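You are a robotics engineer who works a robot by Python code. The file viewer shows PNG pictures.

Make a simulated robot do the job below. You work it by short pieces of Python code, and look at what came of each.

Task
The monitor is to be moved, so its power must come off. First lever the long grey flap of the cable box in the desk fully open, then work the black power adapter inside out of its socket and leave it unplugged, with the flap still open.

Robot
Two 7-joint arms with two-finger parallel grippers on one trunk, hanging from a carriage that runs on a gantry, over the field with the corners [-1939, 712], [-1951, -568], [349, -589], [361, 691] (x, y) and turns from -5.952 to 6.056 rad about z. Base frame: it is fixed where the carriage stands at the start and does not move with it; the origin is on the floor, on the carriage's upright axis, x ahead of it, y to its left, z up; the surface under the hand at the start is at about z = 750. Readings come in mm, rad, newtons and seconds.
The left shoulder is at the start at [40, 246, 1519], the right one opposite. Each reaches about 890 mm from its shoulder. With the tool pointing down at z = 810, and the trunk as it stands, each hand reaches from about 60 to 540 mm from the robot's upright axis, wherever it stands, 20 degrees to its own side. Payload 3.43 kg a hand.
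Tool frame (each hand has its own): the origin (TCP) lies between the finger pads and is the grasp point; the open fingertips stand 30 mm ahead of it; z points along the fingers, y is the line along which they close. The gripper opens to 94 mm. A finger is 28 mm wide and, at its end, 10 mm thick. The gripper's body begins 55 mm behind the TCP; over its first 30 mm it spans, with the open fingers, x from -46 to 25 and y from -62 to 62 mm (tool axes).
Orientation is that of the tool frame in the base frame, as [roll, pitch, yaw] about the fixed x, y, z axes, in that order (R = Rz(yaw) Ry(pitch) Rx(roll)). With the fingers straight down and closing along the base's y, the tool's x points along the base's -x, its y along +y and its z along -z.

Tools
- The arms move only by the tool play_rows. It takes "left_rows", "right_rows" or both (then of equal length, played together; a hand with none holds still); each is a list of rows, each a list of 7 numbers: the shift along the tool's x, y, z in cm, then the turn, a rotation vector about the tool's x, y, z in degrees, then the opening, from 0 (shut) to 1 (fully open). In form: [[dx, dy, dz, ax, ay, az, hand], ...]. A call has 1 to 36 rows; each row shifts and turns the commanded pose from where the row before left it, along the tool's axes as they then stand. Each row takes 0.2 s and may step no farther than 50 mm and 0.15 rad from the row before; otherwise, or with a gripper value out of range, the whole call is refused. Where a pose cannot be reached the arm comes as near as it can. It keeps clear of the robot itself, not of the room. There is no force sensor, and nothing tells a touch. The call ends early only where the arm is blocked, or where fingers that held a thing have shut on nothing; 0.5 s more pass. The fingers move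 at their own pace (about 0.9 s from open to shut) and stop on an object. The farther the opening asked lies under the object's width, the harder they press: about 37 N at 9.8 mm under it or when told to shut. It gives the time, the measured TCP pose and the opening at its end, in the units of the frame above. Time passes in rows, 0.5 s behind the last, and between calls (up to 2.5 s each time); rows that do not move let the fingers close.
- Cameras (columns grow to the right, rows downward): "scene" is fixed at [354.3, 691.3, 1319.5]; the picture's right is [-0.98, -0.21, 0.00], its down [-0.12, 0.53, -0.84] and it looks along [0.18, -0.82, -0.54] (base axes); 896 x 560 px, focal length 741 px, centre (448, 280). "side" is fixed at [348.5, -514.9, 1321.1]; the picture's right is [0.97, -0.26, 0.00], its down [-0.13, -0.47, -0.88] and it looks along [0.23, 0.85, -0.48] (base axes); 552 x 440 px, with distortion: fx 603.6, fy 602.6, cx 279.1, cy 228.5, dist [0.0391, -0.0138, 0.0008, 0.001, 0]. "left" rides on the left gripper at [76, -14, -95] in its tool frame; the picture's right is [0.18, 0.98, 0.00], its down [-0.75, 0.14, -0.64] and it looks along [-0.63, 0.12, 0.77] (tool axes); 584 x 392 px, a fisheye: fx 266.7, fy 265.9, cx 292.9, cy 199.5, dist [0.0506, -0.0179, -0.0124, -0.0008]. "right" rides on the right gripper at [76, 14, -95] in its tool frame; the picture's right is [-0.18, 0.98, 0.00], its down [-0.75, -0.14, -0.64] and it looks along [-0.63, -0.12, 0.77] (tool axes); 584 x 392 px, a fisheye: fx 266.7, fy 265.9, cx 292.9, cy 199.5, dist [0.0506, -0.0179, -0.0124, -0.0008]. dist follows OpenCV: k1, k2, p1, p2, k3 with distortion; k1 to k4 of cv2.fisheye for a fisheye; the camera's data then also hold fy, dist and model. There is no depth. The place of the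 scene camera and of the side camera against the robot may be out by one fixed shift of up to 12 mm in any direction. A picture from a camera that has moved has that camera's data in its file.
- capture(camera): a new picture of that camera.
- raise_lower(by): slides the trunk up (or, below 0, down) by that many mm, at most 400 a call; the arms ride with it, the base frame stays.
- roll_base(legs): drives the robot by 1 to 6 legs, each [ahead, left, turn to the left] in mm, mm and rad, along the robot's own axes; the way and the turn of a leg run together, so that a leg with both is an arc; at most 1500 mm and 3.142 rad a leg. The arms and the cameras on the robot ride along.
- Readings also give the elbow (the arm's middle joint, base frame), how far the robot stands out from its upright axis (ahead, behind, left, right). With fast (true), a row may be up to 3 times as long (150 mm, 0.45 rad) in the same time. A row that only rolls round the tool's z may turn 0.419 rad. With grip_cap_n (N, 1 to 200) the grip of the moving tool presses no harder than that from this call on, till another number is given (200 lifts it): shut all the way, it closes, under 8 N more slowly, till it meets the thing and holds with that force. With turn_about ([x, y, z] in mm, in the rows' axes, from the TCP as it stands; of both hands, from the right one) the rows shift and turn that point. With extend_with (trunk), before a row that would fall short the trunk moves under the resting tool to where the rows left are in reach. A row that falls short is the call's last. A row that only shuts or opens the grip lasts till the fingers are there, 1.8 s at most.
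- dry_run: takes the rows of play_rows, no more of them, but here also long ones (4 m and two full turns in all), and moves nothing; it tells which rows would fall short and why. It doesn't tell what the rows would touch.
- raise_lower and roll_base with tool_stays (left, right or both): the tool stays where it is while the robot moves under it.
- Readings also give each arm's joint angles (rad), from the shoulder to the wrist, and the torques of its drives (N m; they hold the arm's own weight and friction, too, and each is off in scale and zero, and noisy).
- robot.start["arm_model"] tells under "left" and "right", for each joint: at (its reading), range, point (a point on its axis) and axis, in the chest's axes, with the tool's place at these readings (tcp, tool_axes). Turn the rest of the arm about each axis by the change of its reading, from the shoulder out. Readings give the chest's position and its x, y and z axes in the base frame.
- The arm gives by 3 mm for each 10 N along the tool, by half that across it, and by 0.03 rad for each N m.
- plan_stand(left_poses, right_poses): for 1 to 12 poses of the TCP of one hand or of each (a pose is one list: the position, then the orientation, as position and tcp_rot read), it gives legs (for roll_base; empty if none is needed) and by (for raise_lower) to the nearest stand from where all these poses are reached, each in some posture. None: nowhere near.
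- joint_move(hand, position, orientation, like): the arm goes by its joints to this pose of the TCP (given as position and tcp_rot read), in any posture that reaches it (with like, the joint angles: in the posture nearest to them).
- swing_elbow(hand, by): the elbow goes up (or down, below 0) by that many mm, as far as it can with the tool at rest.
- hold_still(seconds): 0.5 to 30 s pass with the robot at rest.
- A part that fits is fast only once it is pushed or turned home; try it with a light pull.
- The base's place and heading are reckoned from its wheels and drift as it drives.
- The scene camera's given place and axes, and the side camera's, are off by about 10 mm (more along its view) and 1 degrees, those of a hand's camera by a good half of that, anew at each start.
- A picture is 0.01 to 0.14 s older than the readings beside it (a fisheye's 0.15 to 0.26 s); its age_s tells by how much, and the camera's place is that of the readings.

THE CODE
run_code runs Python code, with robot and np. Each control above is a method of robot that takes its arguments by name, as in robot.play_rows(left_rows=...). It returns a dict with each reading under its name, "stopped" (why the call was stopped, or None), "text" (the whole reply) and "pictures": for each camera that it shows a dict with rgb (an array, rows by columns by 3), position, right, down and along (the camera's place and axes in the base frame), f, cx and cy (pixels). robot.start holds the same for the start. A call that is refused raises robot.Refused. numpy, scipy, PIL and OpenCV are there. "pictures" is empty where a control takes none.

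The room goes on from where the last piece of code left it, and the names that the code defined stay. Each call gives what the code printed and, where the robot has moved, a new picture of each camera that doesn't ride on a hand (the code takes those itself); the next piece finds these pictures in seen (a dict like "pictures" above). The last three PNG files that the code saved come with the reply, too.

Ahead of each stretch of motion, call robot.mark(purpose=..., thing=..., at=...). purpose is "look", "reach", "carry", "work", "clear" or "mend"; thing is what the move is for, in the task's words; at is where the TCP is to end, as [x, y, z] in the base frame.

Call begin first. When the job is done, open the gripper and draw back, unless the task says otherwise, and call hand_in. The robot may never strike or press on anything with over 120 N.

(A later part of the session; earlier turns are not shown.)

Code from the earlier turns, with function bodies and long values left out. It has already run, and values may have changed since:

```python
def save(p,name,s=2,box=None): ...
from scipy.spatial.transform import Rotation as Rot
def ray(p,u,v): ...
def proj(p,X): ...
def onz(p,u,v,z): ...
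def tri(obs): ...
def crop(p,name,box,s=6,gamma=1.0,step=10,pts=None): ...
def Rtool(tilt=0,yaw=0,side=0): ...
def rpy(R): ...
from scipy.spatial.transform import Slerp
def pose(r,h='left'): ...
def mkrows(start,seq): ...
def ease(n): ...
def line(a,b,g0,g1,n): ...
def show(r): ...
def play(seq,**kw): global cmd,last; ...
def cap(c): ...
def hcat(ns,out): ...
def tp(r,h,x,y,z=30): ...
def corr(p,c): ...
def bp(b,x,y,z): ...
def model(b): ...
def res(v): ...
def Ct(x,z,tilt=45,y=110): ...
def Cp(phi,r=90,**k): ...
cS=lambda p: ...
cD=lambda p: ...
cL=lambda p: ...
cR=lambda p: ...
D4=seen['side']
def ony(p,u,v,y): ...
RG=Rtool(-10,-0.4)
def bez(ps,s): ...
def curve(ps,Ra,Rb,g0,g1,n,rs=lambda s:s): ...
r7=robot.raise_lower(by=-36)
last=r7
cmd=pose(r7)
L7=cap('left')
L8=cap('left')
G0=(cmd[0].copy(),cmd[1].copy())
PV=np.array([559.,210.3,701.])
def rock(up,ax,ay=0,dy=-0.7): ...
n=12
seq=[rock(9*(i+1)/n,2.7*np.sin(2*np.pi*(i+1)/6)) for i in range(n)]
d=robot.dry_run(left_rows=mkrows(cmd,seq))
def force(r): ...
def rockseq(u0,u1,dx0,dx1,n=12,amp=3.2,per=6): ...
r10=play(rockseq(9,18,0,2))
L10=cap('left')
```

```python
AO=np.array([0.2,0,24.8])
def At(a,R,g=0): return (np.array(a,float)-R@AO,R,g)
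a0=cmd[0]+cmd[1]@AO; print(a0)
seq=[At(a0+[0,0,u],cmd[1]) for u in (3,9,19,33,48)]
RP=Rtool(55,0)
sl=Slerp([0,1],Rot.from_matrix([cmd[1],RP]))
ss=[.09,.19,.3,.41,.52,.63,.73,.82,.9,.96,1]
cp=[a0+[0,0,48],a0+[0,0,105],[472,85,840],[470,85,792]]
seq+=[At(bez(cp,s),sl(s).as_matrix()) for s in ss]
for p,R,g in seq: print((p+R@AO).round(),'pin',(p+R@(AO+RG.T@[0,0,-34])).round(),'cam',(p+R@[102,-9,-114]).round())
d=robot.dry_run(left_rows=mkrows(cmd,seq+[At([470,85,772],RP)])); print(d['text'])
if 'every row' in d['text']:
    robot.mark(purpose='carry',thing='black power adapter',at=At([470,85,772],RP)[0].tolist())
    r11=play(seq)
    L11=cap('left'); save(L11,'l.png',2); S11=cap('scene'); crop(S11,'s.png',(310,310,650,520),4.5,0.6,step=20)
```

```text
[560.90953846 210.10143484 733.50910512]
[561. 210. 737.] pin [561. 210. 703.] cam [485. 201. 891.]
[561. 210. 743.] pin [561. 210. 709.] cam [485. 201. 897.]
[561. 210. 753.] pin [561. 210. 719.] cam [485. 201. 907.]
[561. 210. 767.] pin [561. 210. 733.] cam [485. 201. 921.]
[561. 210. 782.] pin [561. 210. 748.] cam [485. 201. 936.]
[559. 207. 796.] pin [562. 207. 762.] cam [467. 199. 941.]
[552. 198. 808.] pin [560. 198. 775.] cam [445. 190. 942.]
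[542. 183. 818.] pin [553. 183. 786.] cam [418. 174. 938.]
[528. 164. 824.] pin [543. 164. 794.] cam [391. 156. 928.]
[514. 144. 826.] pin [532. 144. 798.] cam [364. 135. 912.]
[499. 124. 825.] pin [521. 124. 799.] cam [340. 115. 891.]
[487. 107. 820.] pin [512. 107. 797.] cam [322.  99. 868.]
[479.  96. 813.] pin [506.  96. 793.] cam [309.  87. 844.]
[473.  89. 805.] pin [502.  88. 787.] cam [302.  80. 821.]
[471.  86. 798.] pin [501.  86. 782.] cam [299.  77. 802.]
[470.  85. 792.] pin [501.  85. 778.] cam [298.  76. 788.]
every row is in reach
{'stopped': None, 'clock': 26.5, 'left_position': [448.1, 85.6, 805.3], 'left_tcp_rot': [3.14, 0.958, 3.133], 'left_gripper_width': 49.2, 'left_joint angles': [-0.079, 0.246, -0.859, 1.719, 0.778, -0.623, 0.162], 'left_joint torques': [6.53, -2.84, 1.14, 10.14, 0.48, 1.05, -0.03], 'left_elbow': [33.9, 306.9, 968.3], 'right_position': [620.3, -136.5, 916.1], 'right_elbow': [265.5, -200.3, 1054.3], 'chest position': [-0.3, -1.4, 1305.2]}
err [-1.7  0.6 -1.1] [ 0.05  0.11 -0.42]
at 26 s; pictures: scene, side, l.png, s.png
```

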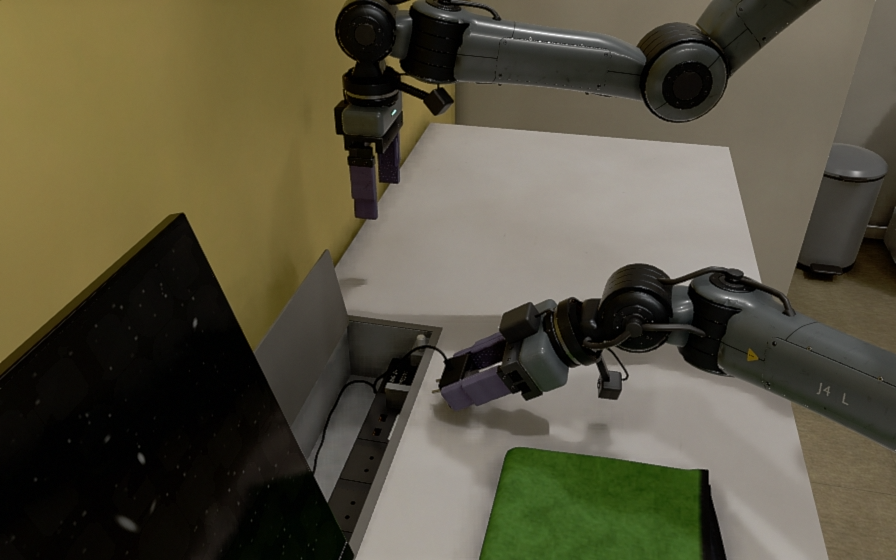

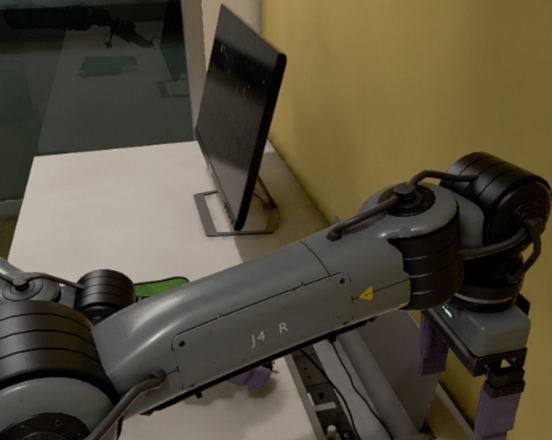

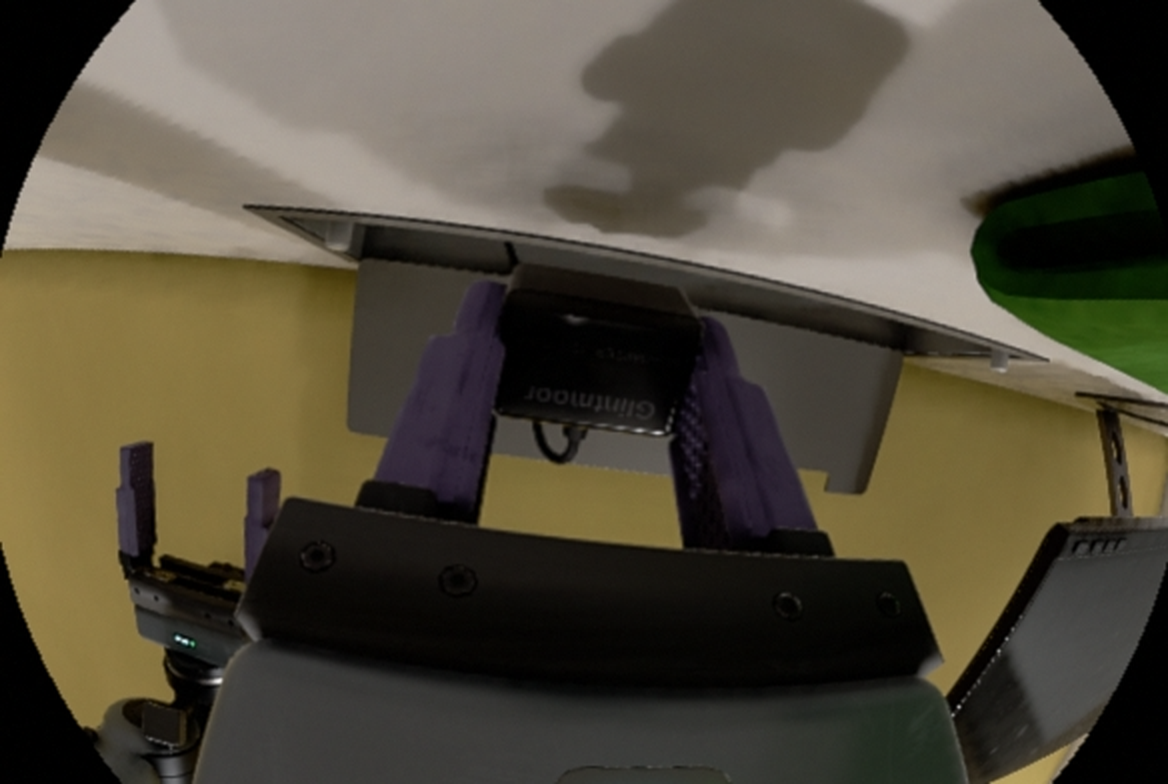

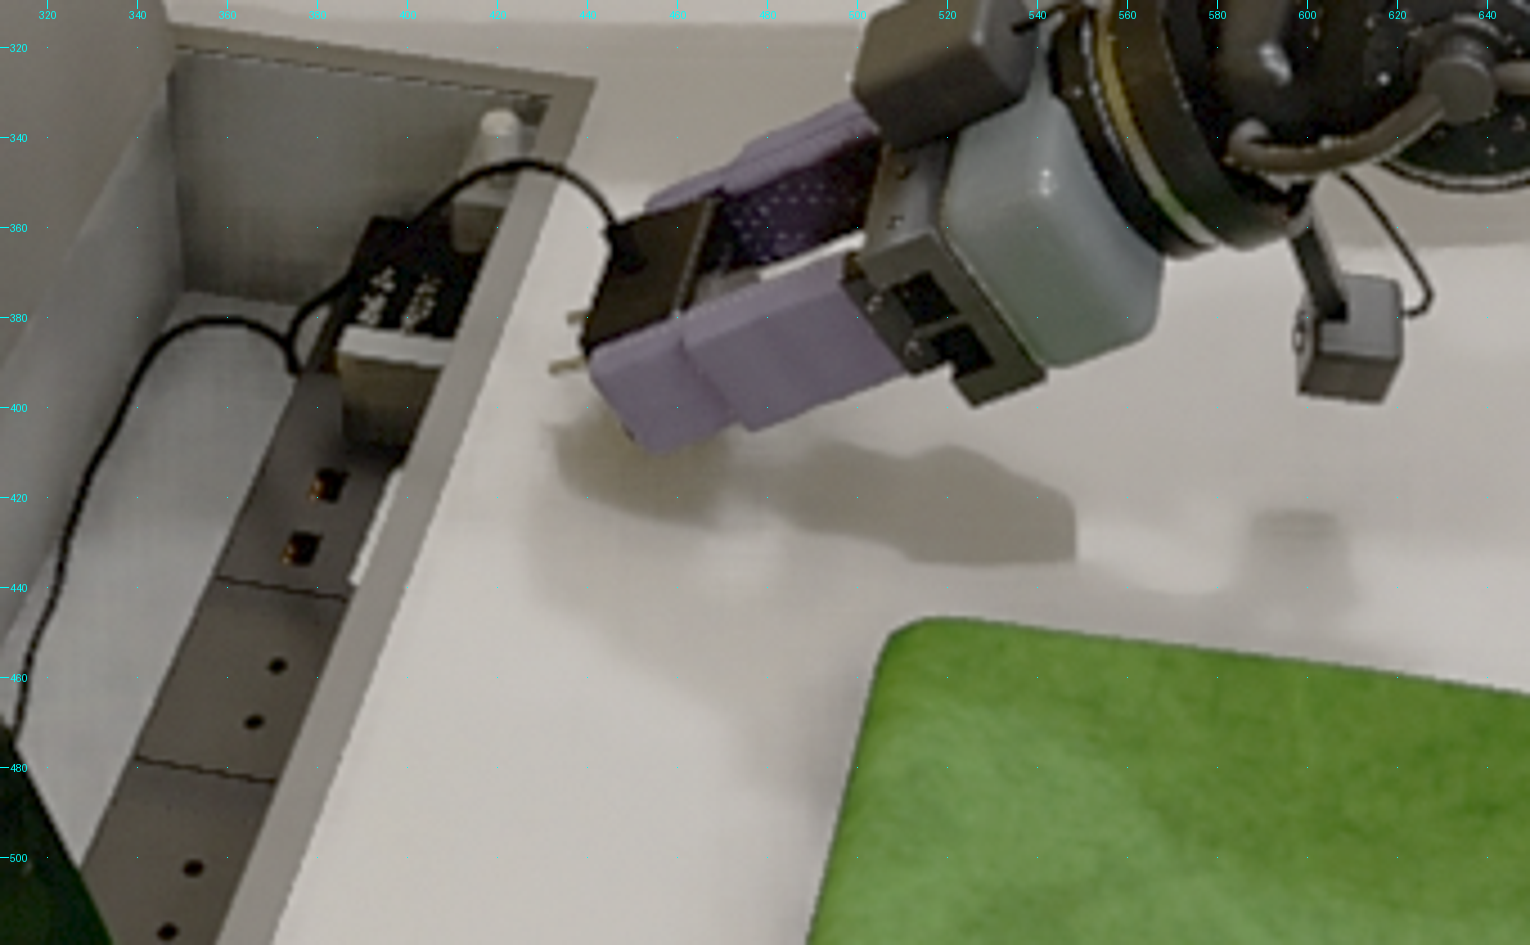

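```python
r12=play([At([470,85,z],RP) for z in (787,780,774.5,771.5,770.3)])
L12=cap('left'); crop(L12,'l.png',(180,70,420,250),5,0.6,step=20); S12=cap('scene'); crop(S12,'s.png',(310,310,650,520),4.5,0.6,step=20)
```

```text
{'stopped': None, 'clock': 27.5, 'left_position': [451.7, 85.1, 787.2], 'left_tcp_rot': [3.136, 0.964, 3.132], 'left_gripper_width': 49.2, 'left_joint angles': [-0.075, 0.23, -0.857, 1.651, 0.757, -0.576, 0.197], 'left_joint torques': [4.79, -2.6, 0.62, 6.67, -0.23, 0.02, 0.11], 'left_elbow': [34.1, 302.6, 970.3], 'right_position': [620.3, -136.3, 916.2], 'right_elbow': [265.5, -200.3, 1054.3], 'chest position': [-0.3, -1.2, 1305.4]}
err [1.9 0.1 2.5] [ 0.18 -0.23 -0.29]
at 28 s; pictures: scene, side, l.png, s.png
```

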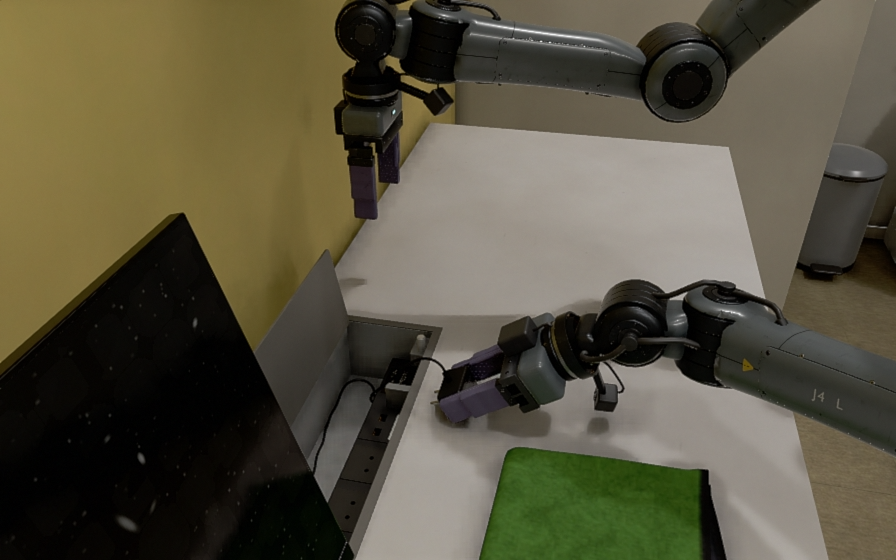

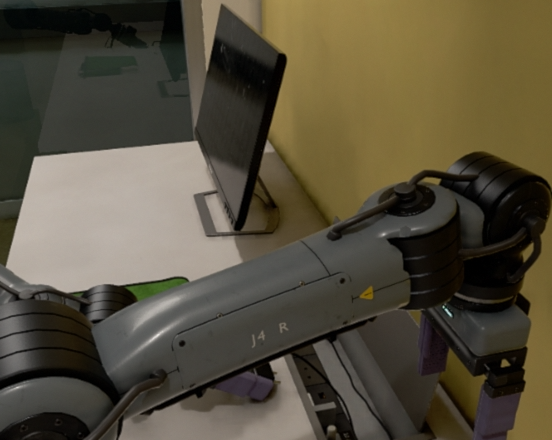

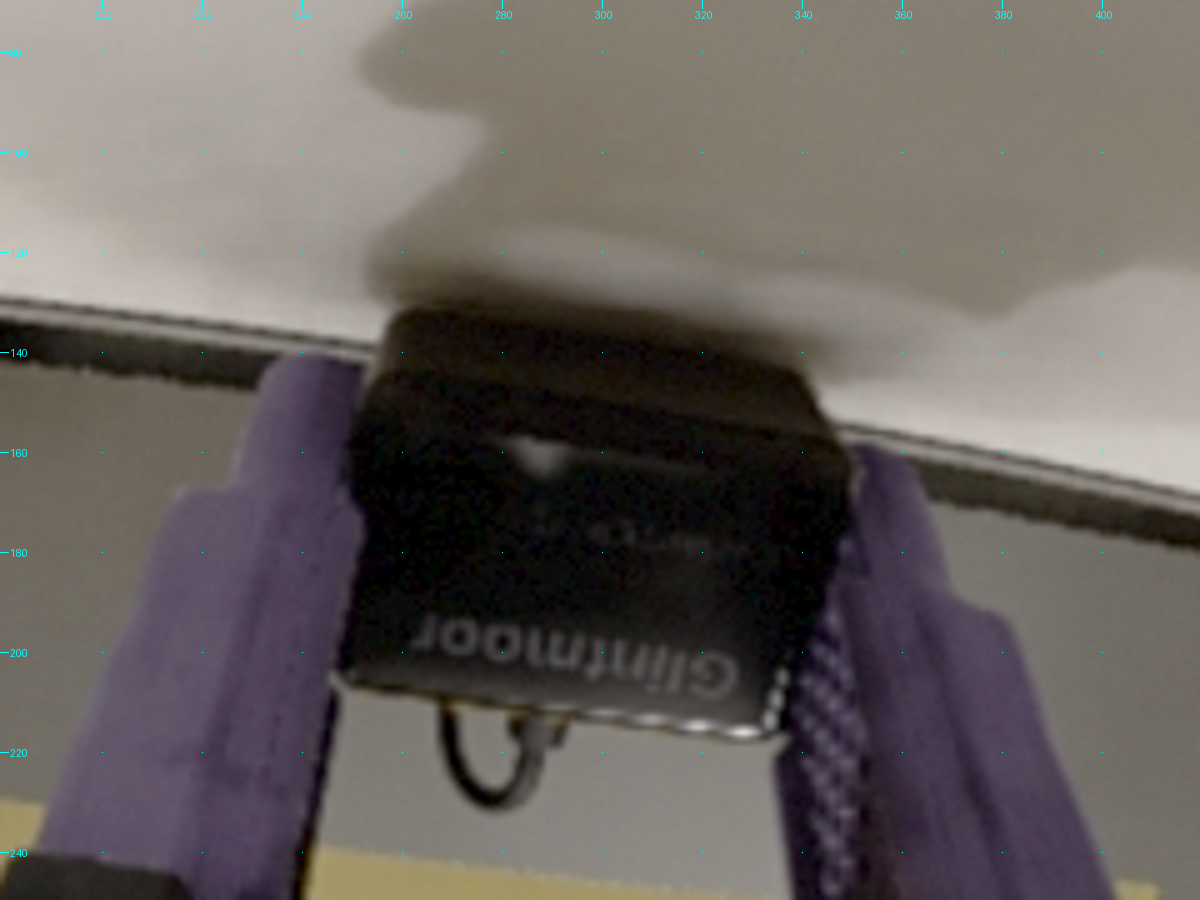

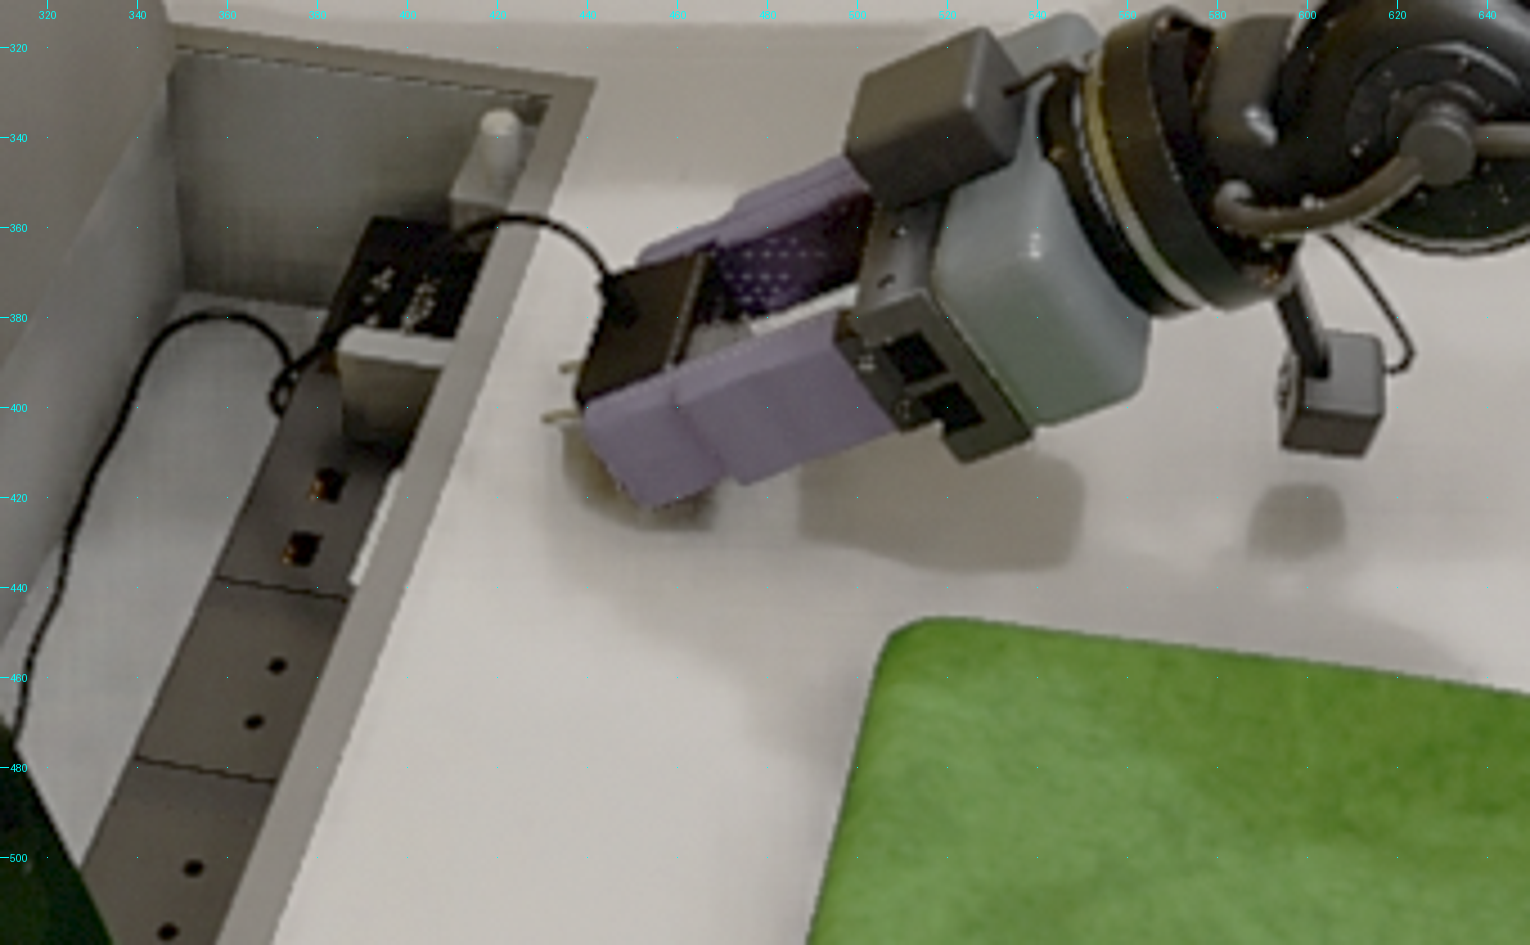

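```python
p0=cmd[0].copy(); pe=p0+np.array([-70,0,125])
robot.mark(purpose='clear',thing='black power adapter',at=pe.tolist())
seq=[(p0+[0,0,u],RP,g) for u,g in ((.3,.45),(.7,.52),(1.1,.58),(1.5,.68),(2,.8),(2.5,.9))]
seq+=line((seq[-1][0],RP),(pe,RP),1,1,7)
d=robot.dry_run(left_rows=mkrows(cmd,seq)); print(d['text'])
if 'every row' in d['text']:
    r13=play(seq)
    L13=cap('left'); save(L13,'l.png',2.5); S13=cap('scene'); crop(S13,'s.png',(240,235,560,560),3.5,0.6,step=20)
    D13=cap('side')
    crop(D4,'c1.png',(300,200,460,440),4,0.7,step=20);crop(D13,'c2.png',(300,200,460,440),4,0.7,step=20);hcat(['c1.png','c2.png'],'d.png')
```

```text
every row is in reach
{'stopped': None, 'clock': 31.4, 'left_position': [380.4, 87.0, 908.6], 'left_tcp_rot': [-3.136, 0.959, 3.142], 'left_gripper_width': 93.8, 'left_joint angles': [-0.209, 0.253, -0.948, 2.138, 1.136, -0.712, -0.279], 'left_joint torques': [3.08, -2.12, 0.05, 9.53, -0.33, 0.82, -0.06], 'left_elbow': [-11.6, 305.9, 975.0], 'right_position': [620.3, -136.9, 916.2], 'right_elbow': [265.5, -200.3, 1054.3], 'chest position': [-0.2, -1.7, 1305.5]}
err [ 0.6  2.  -1.1] [-0.18  0.05 -0.24]
at 31 s; pictures: scene, side, l.png, s.png, d.png
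```

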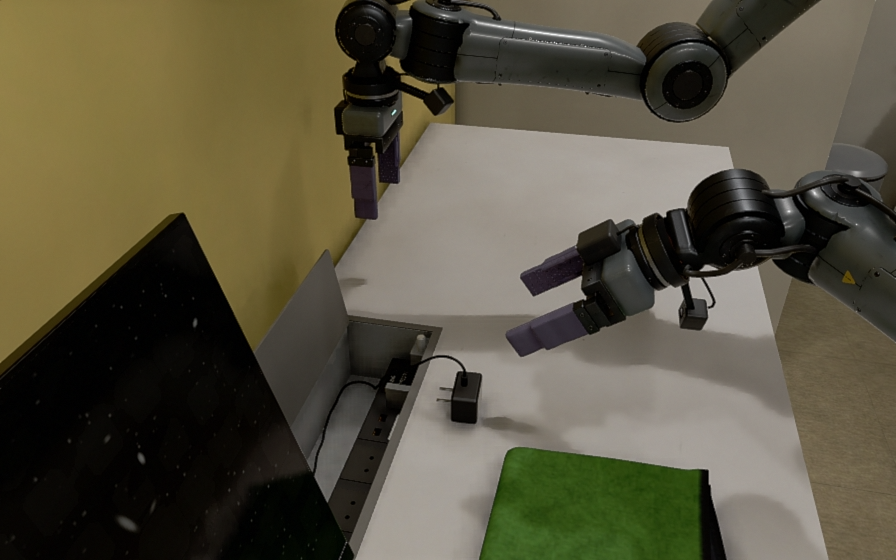

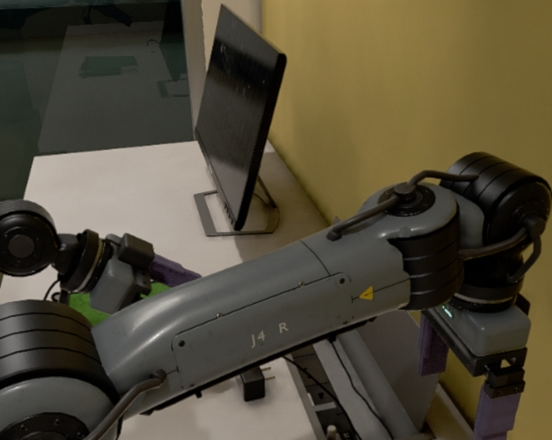

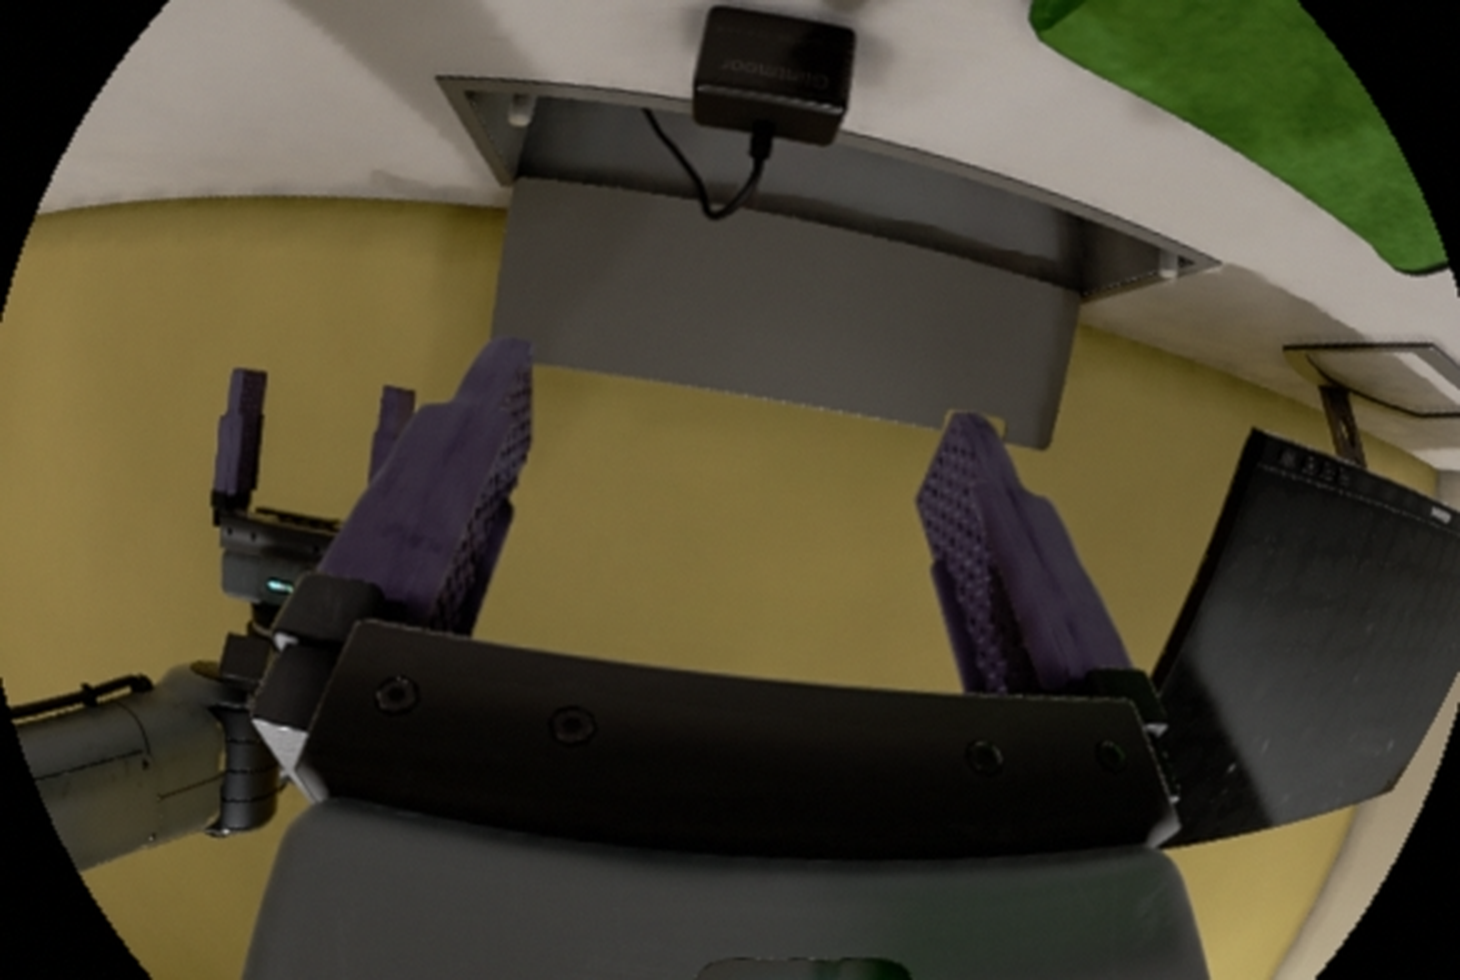

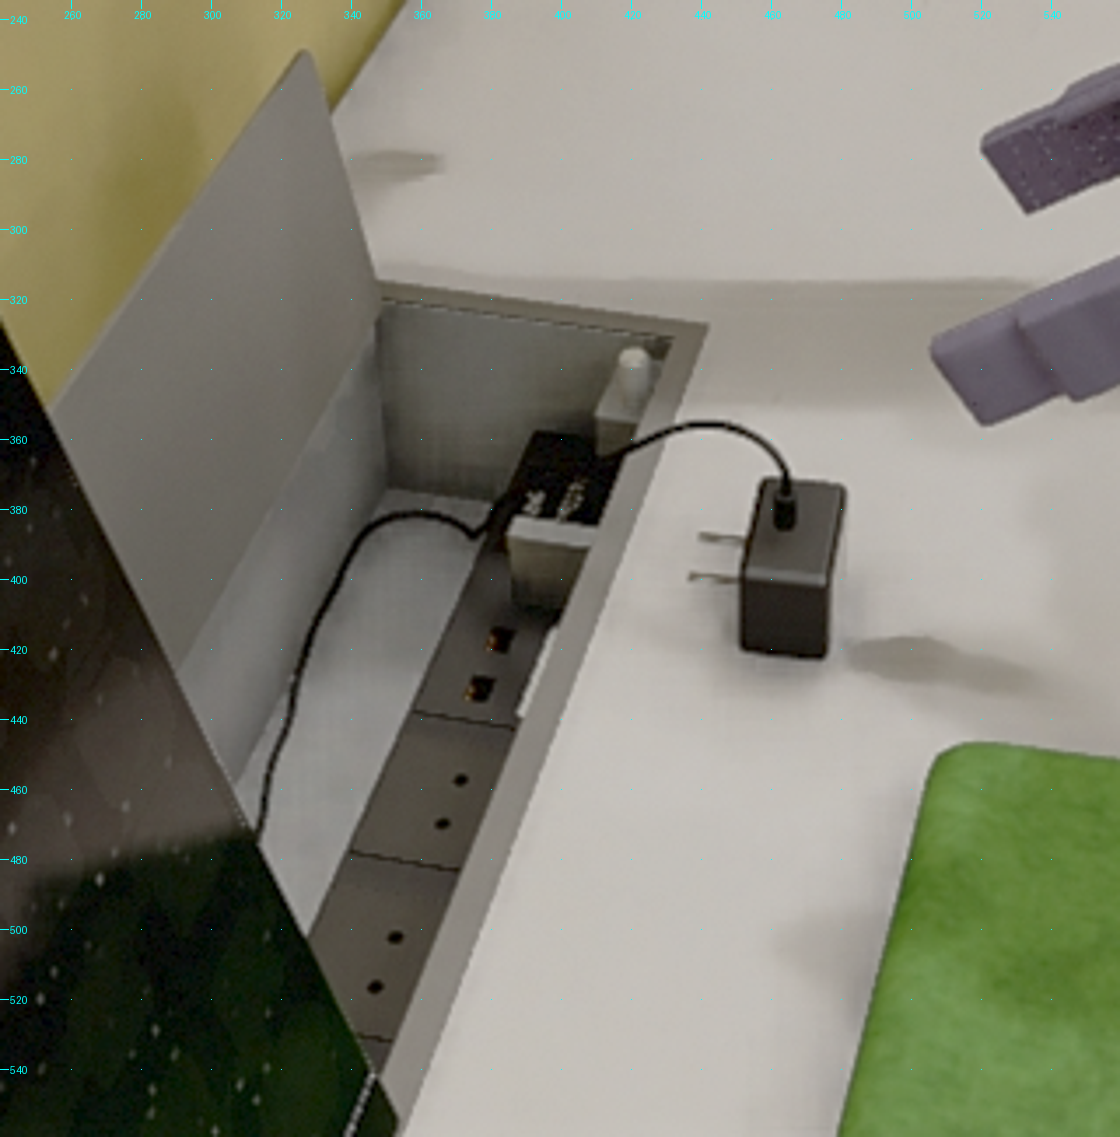

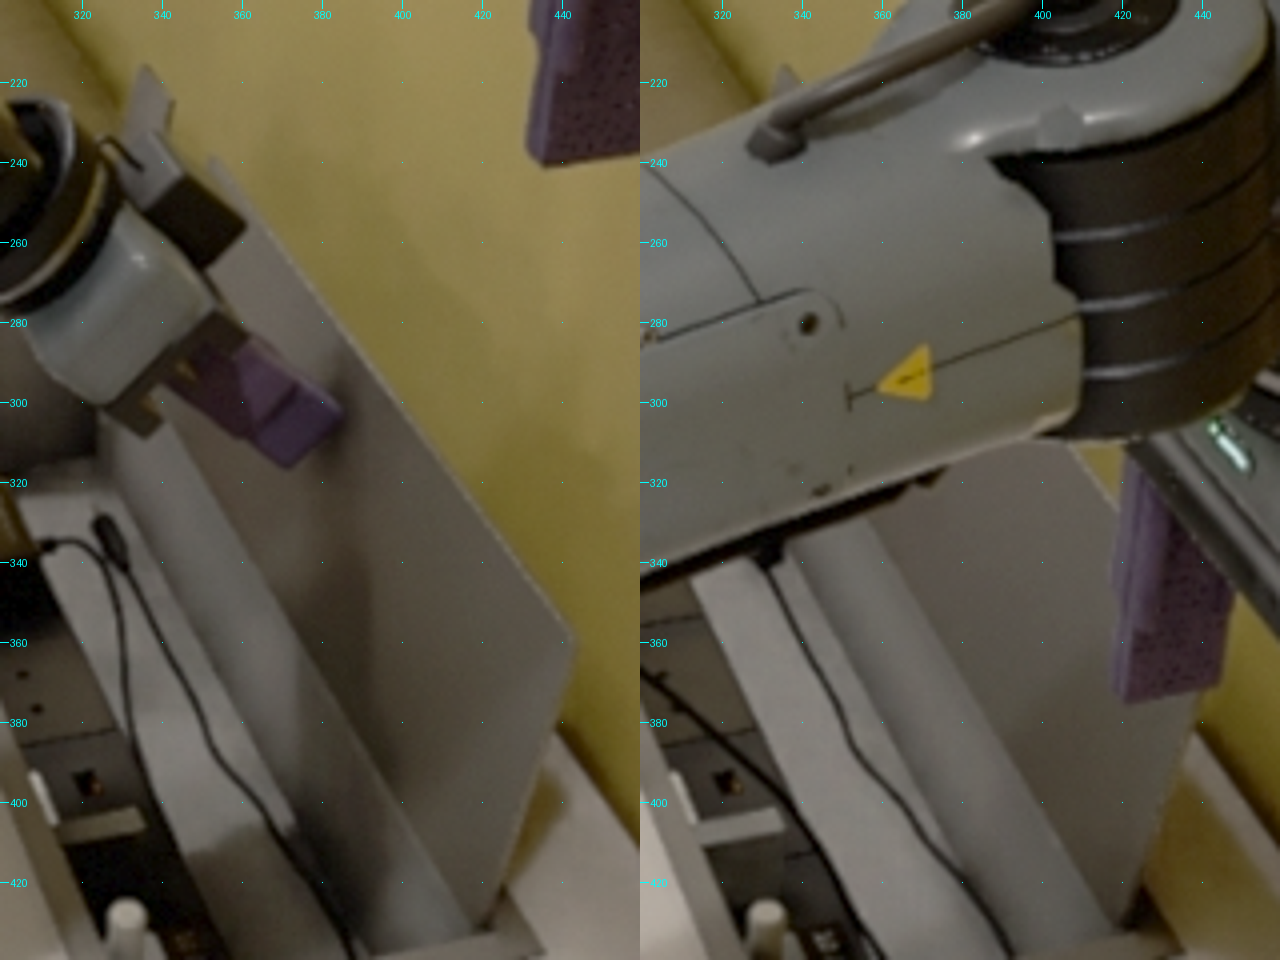

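```python
robot.mark(purpose='clear',thing='long grey flap of the cable box',at=(pose(last)[0]+[0,0,120]).tolist())
r14=robot.raise_lower(by=120); show(r14)
S14=cap('scene');D14=cap('side')
crop(S13,'c1.png',(290,235,510,540),3,0.6,step=20);crop(S14,'c2.png',(290,235,510,540),3,0.6,step=20);hcat(['c1.png','c2.png'],'s.png')
```

```text
{'stopped': None, 'clock': 33.4, 'left_position': [381.6, 86.4, 1027.8], 'left_tcp_rot': [-3.138, 0.959, -3.14], 'left_gripper_width': 93.8, 'left_joint angles': [-0.199, 0.258, -0.96, 2.135, 1.148, -0.714, -0.274], 'left_joint torques': [3.34, -2.84, 0.51, 9.82, -0.33, 0.72, -0.07], 'left_elbow': [-9.3, 308.5, 1093.3], 'right_position': [619.5, -135.8, 1036.4], 'right_elbow': [267.3, -202.2, 1175.6], 'chest position': [0.4, 0.9, 1424.3]}
at 33 s; pictures: scene, side, s.png
```

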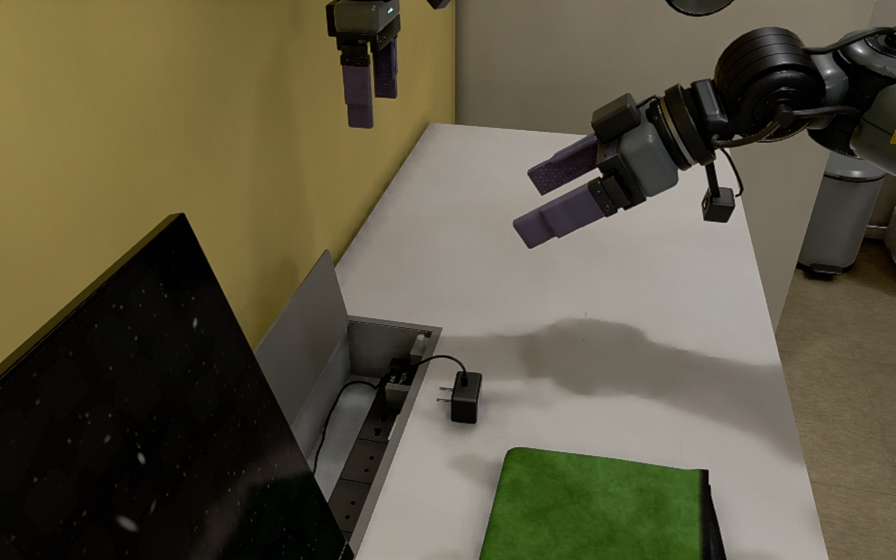

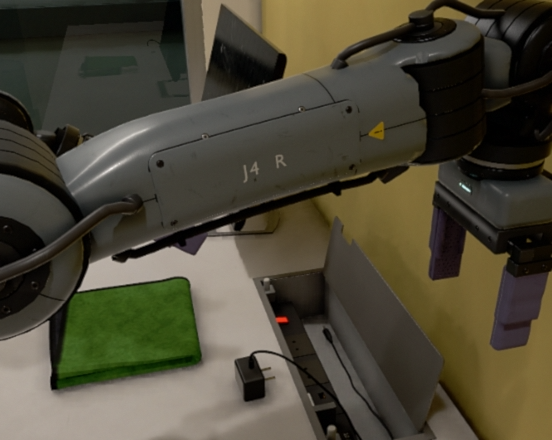

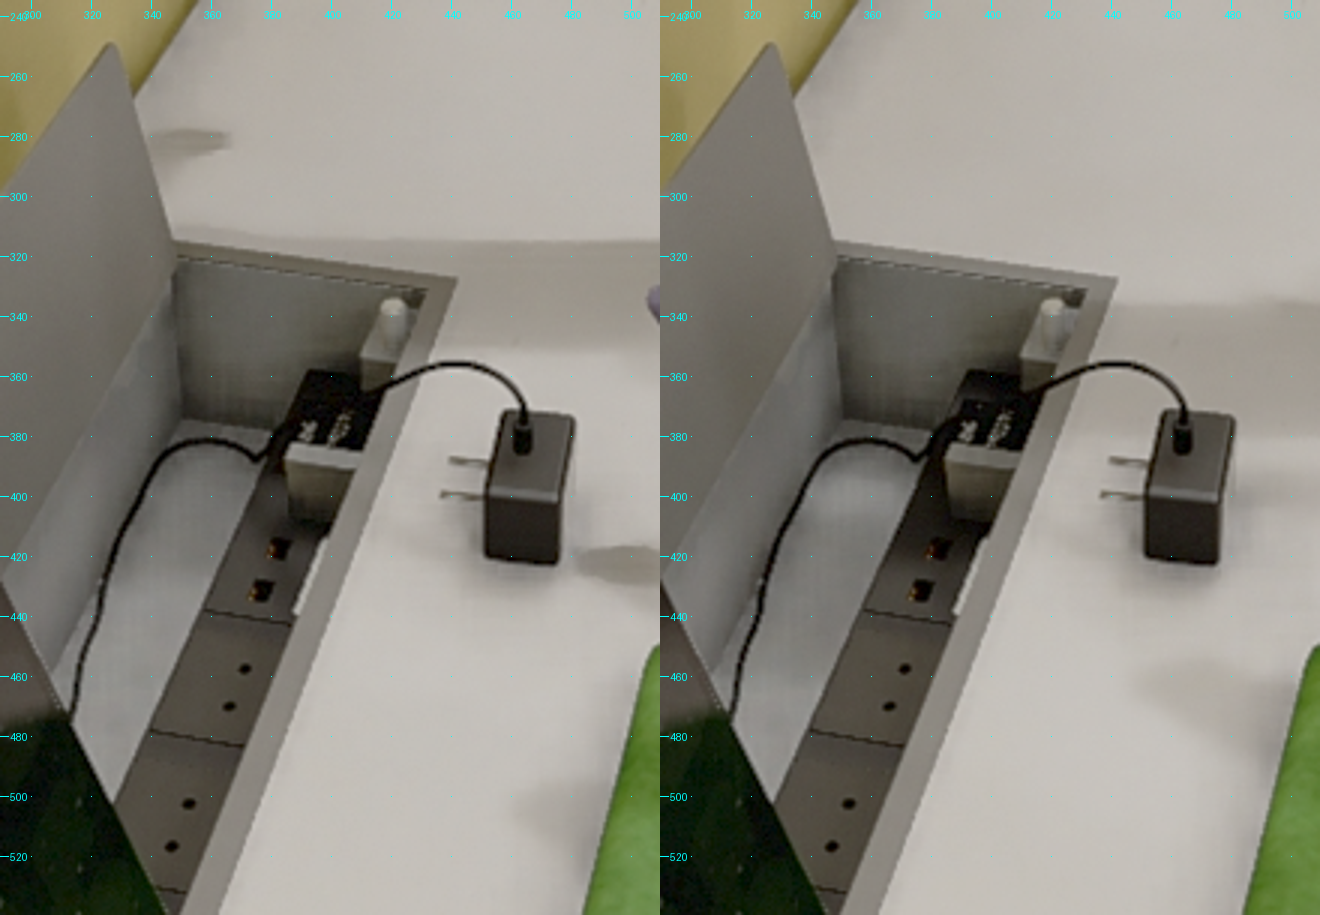

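Request:
hand_in()

```text
Handed in.
```

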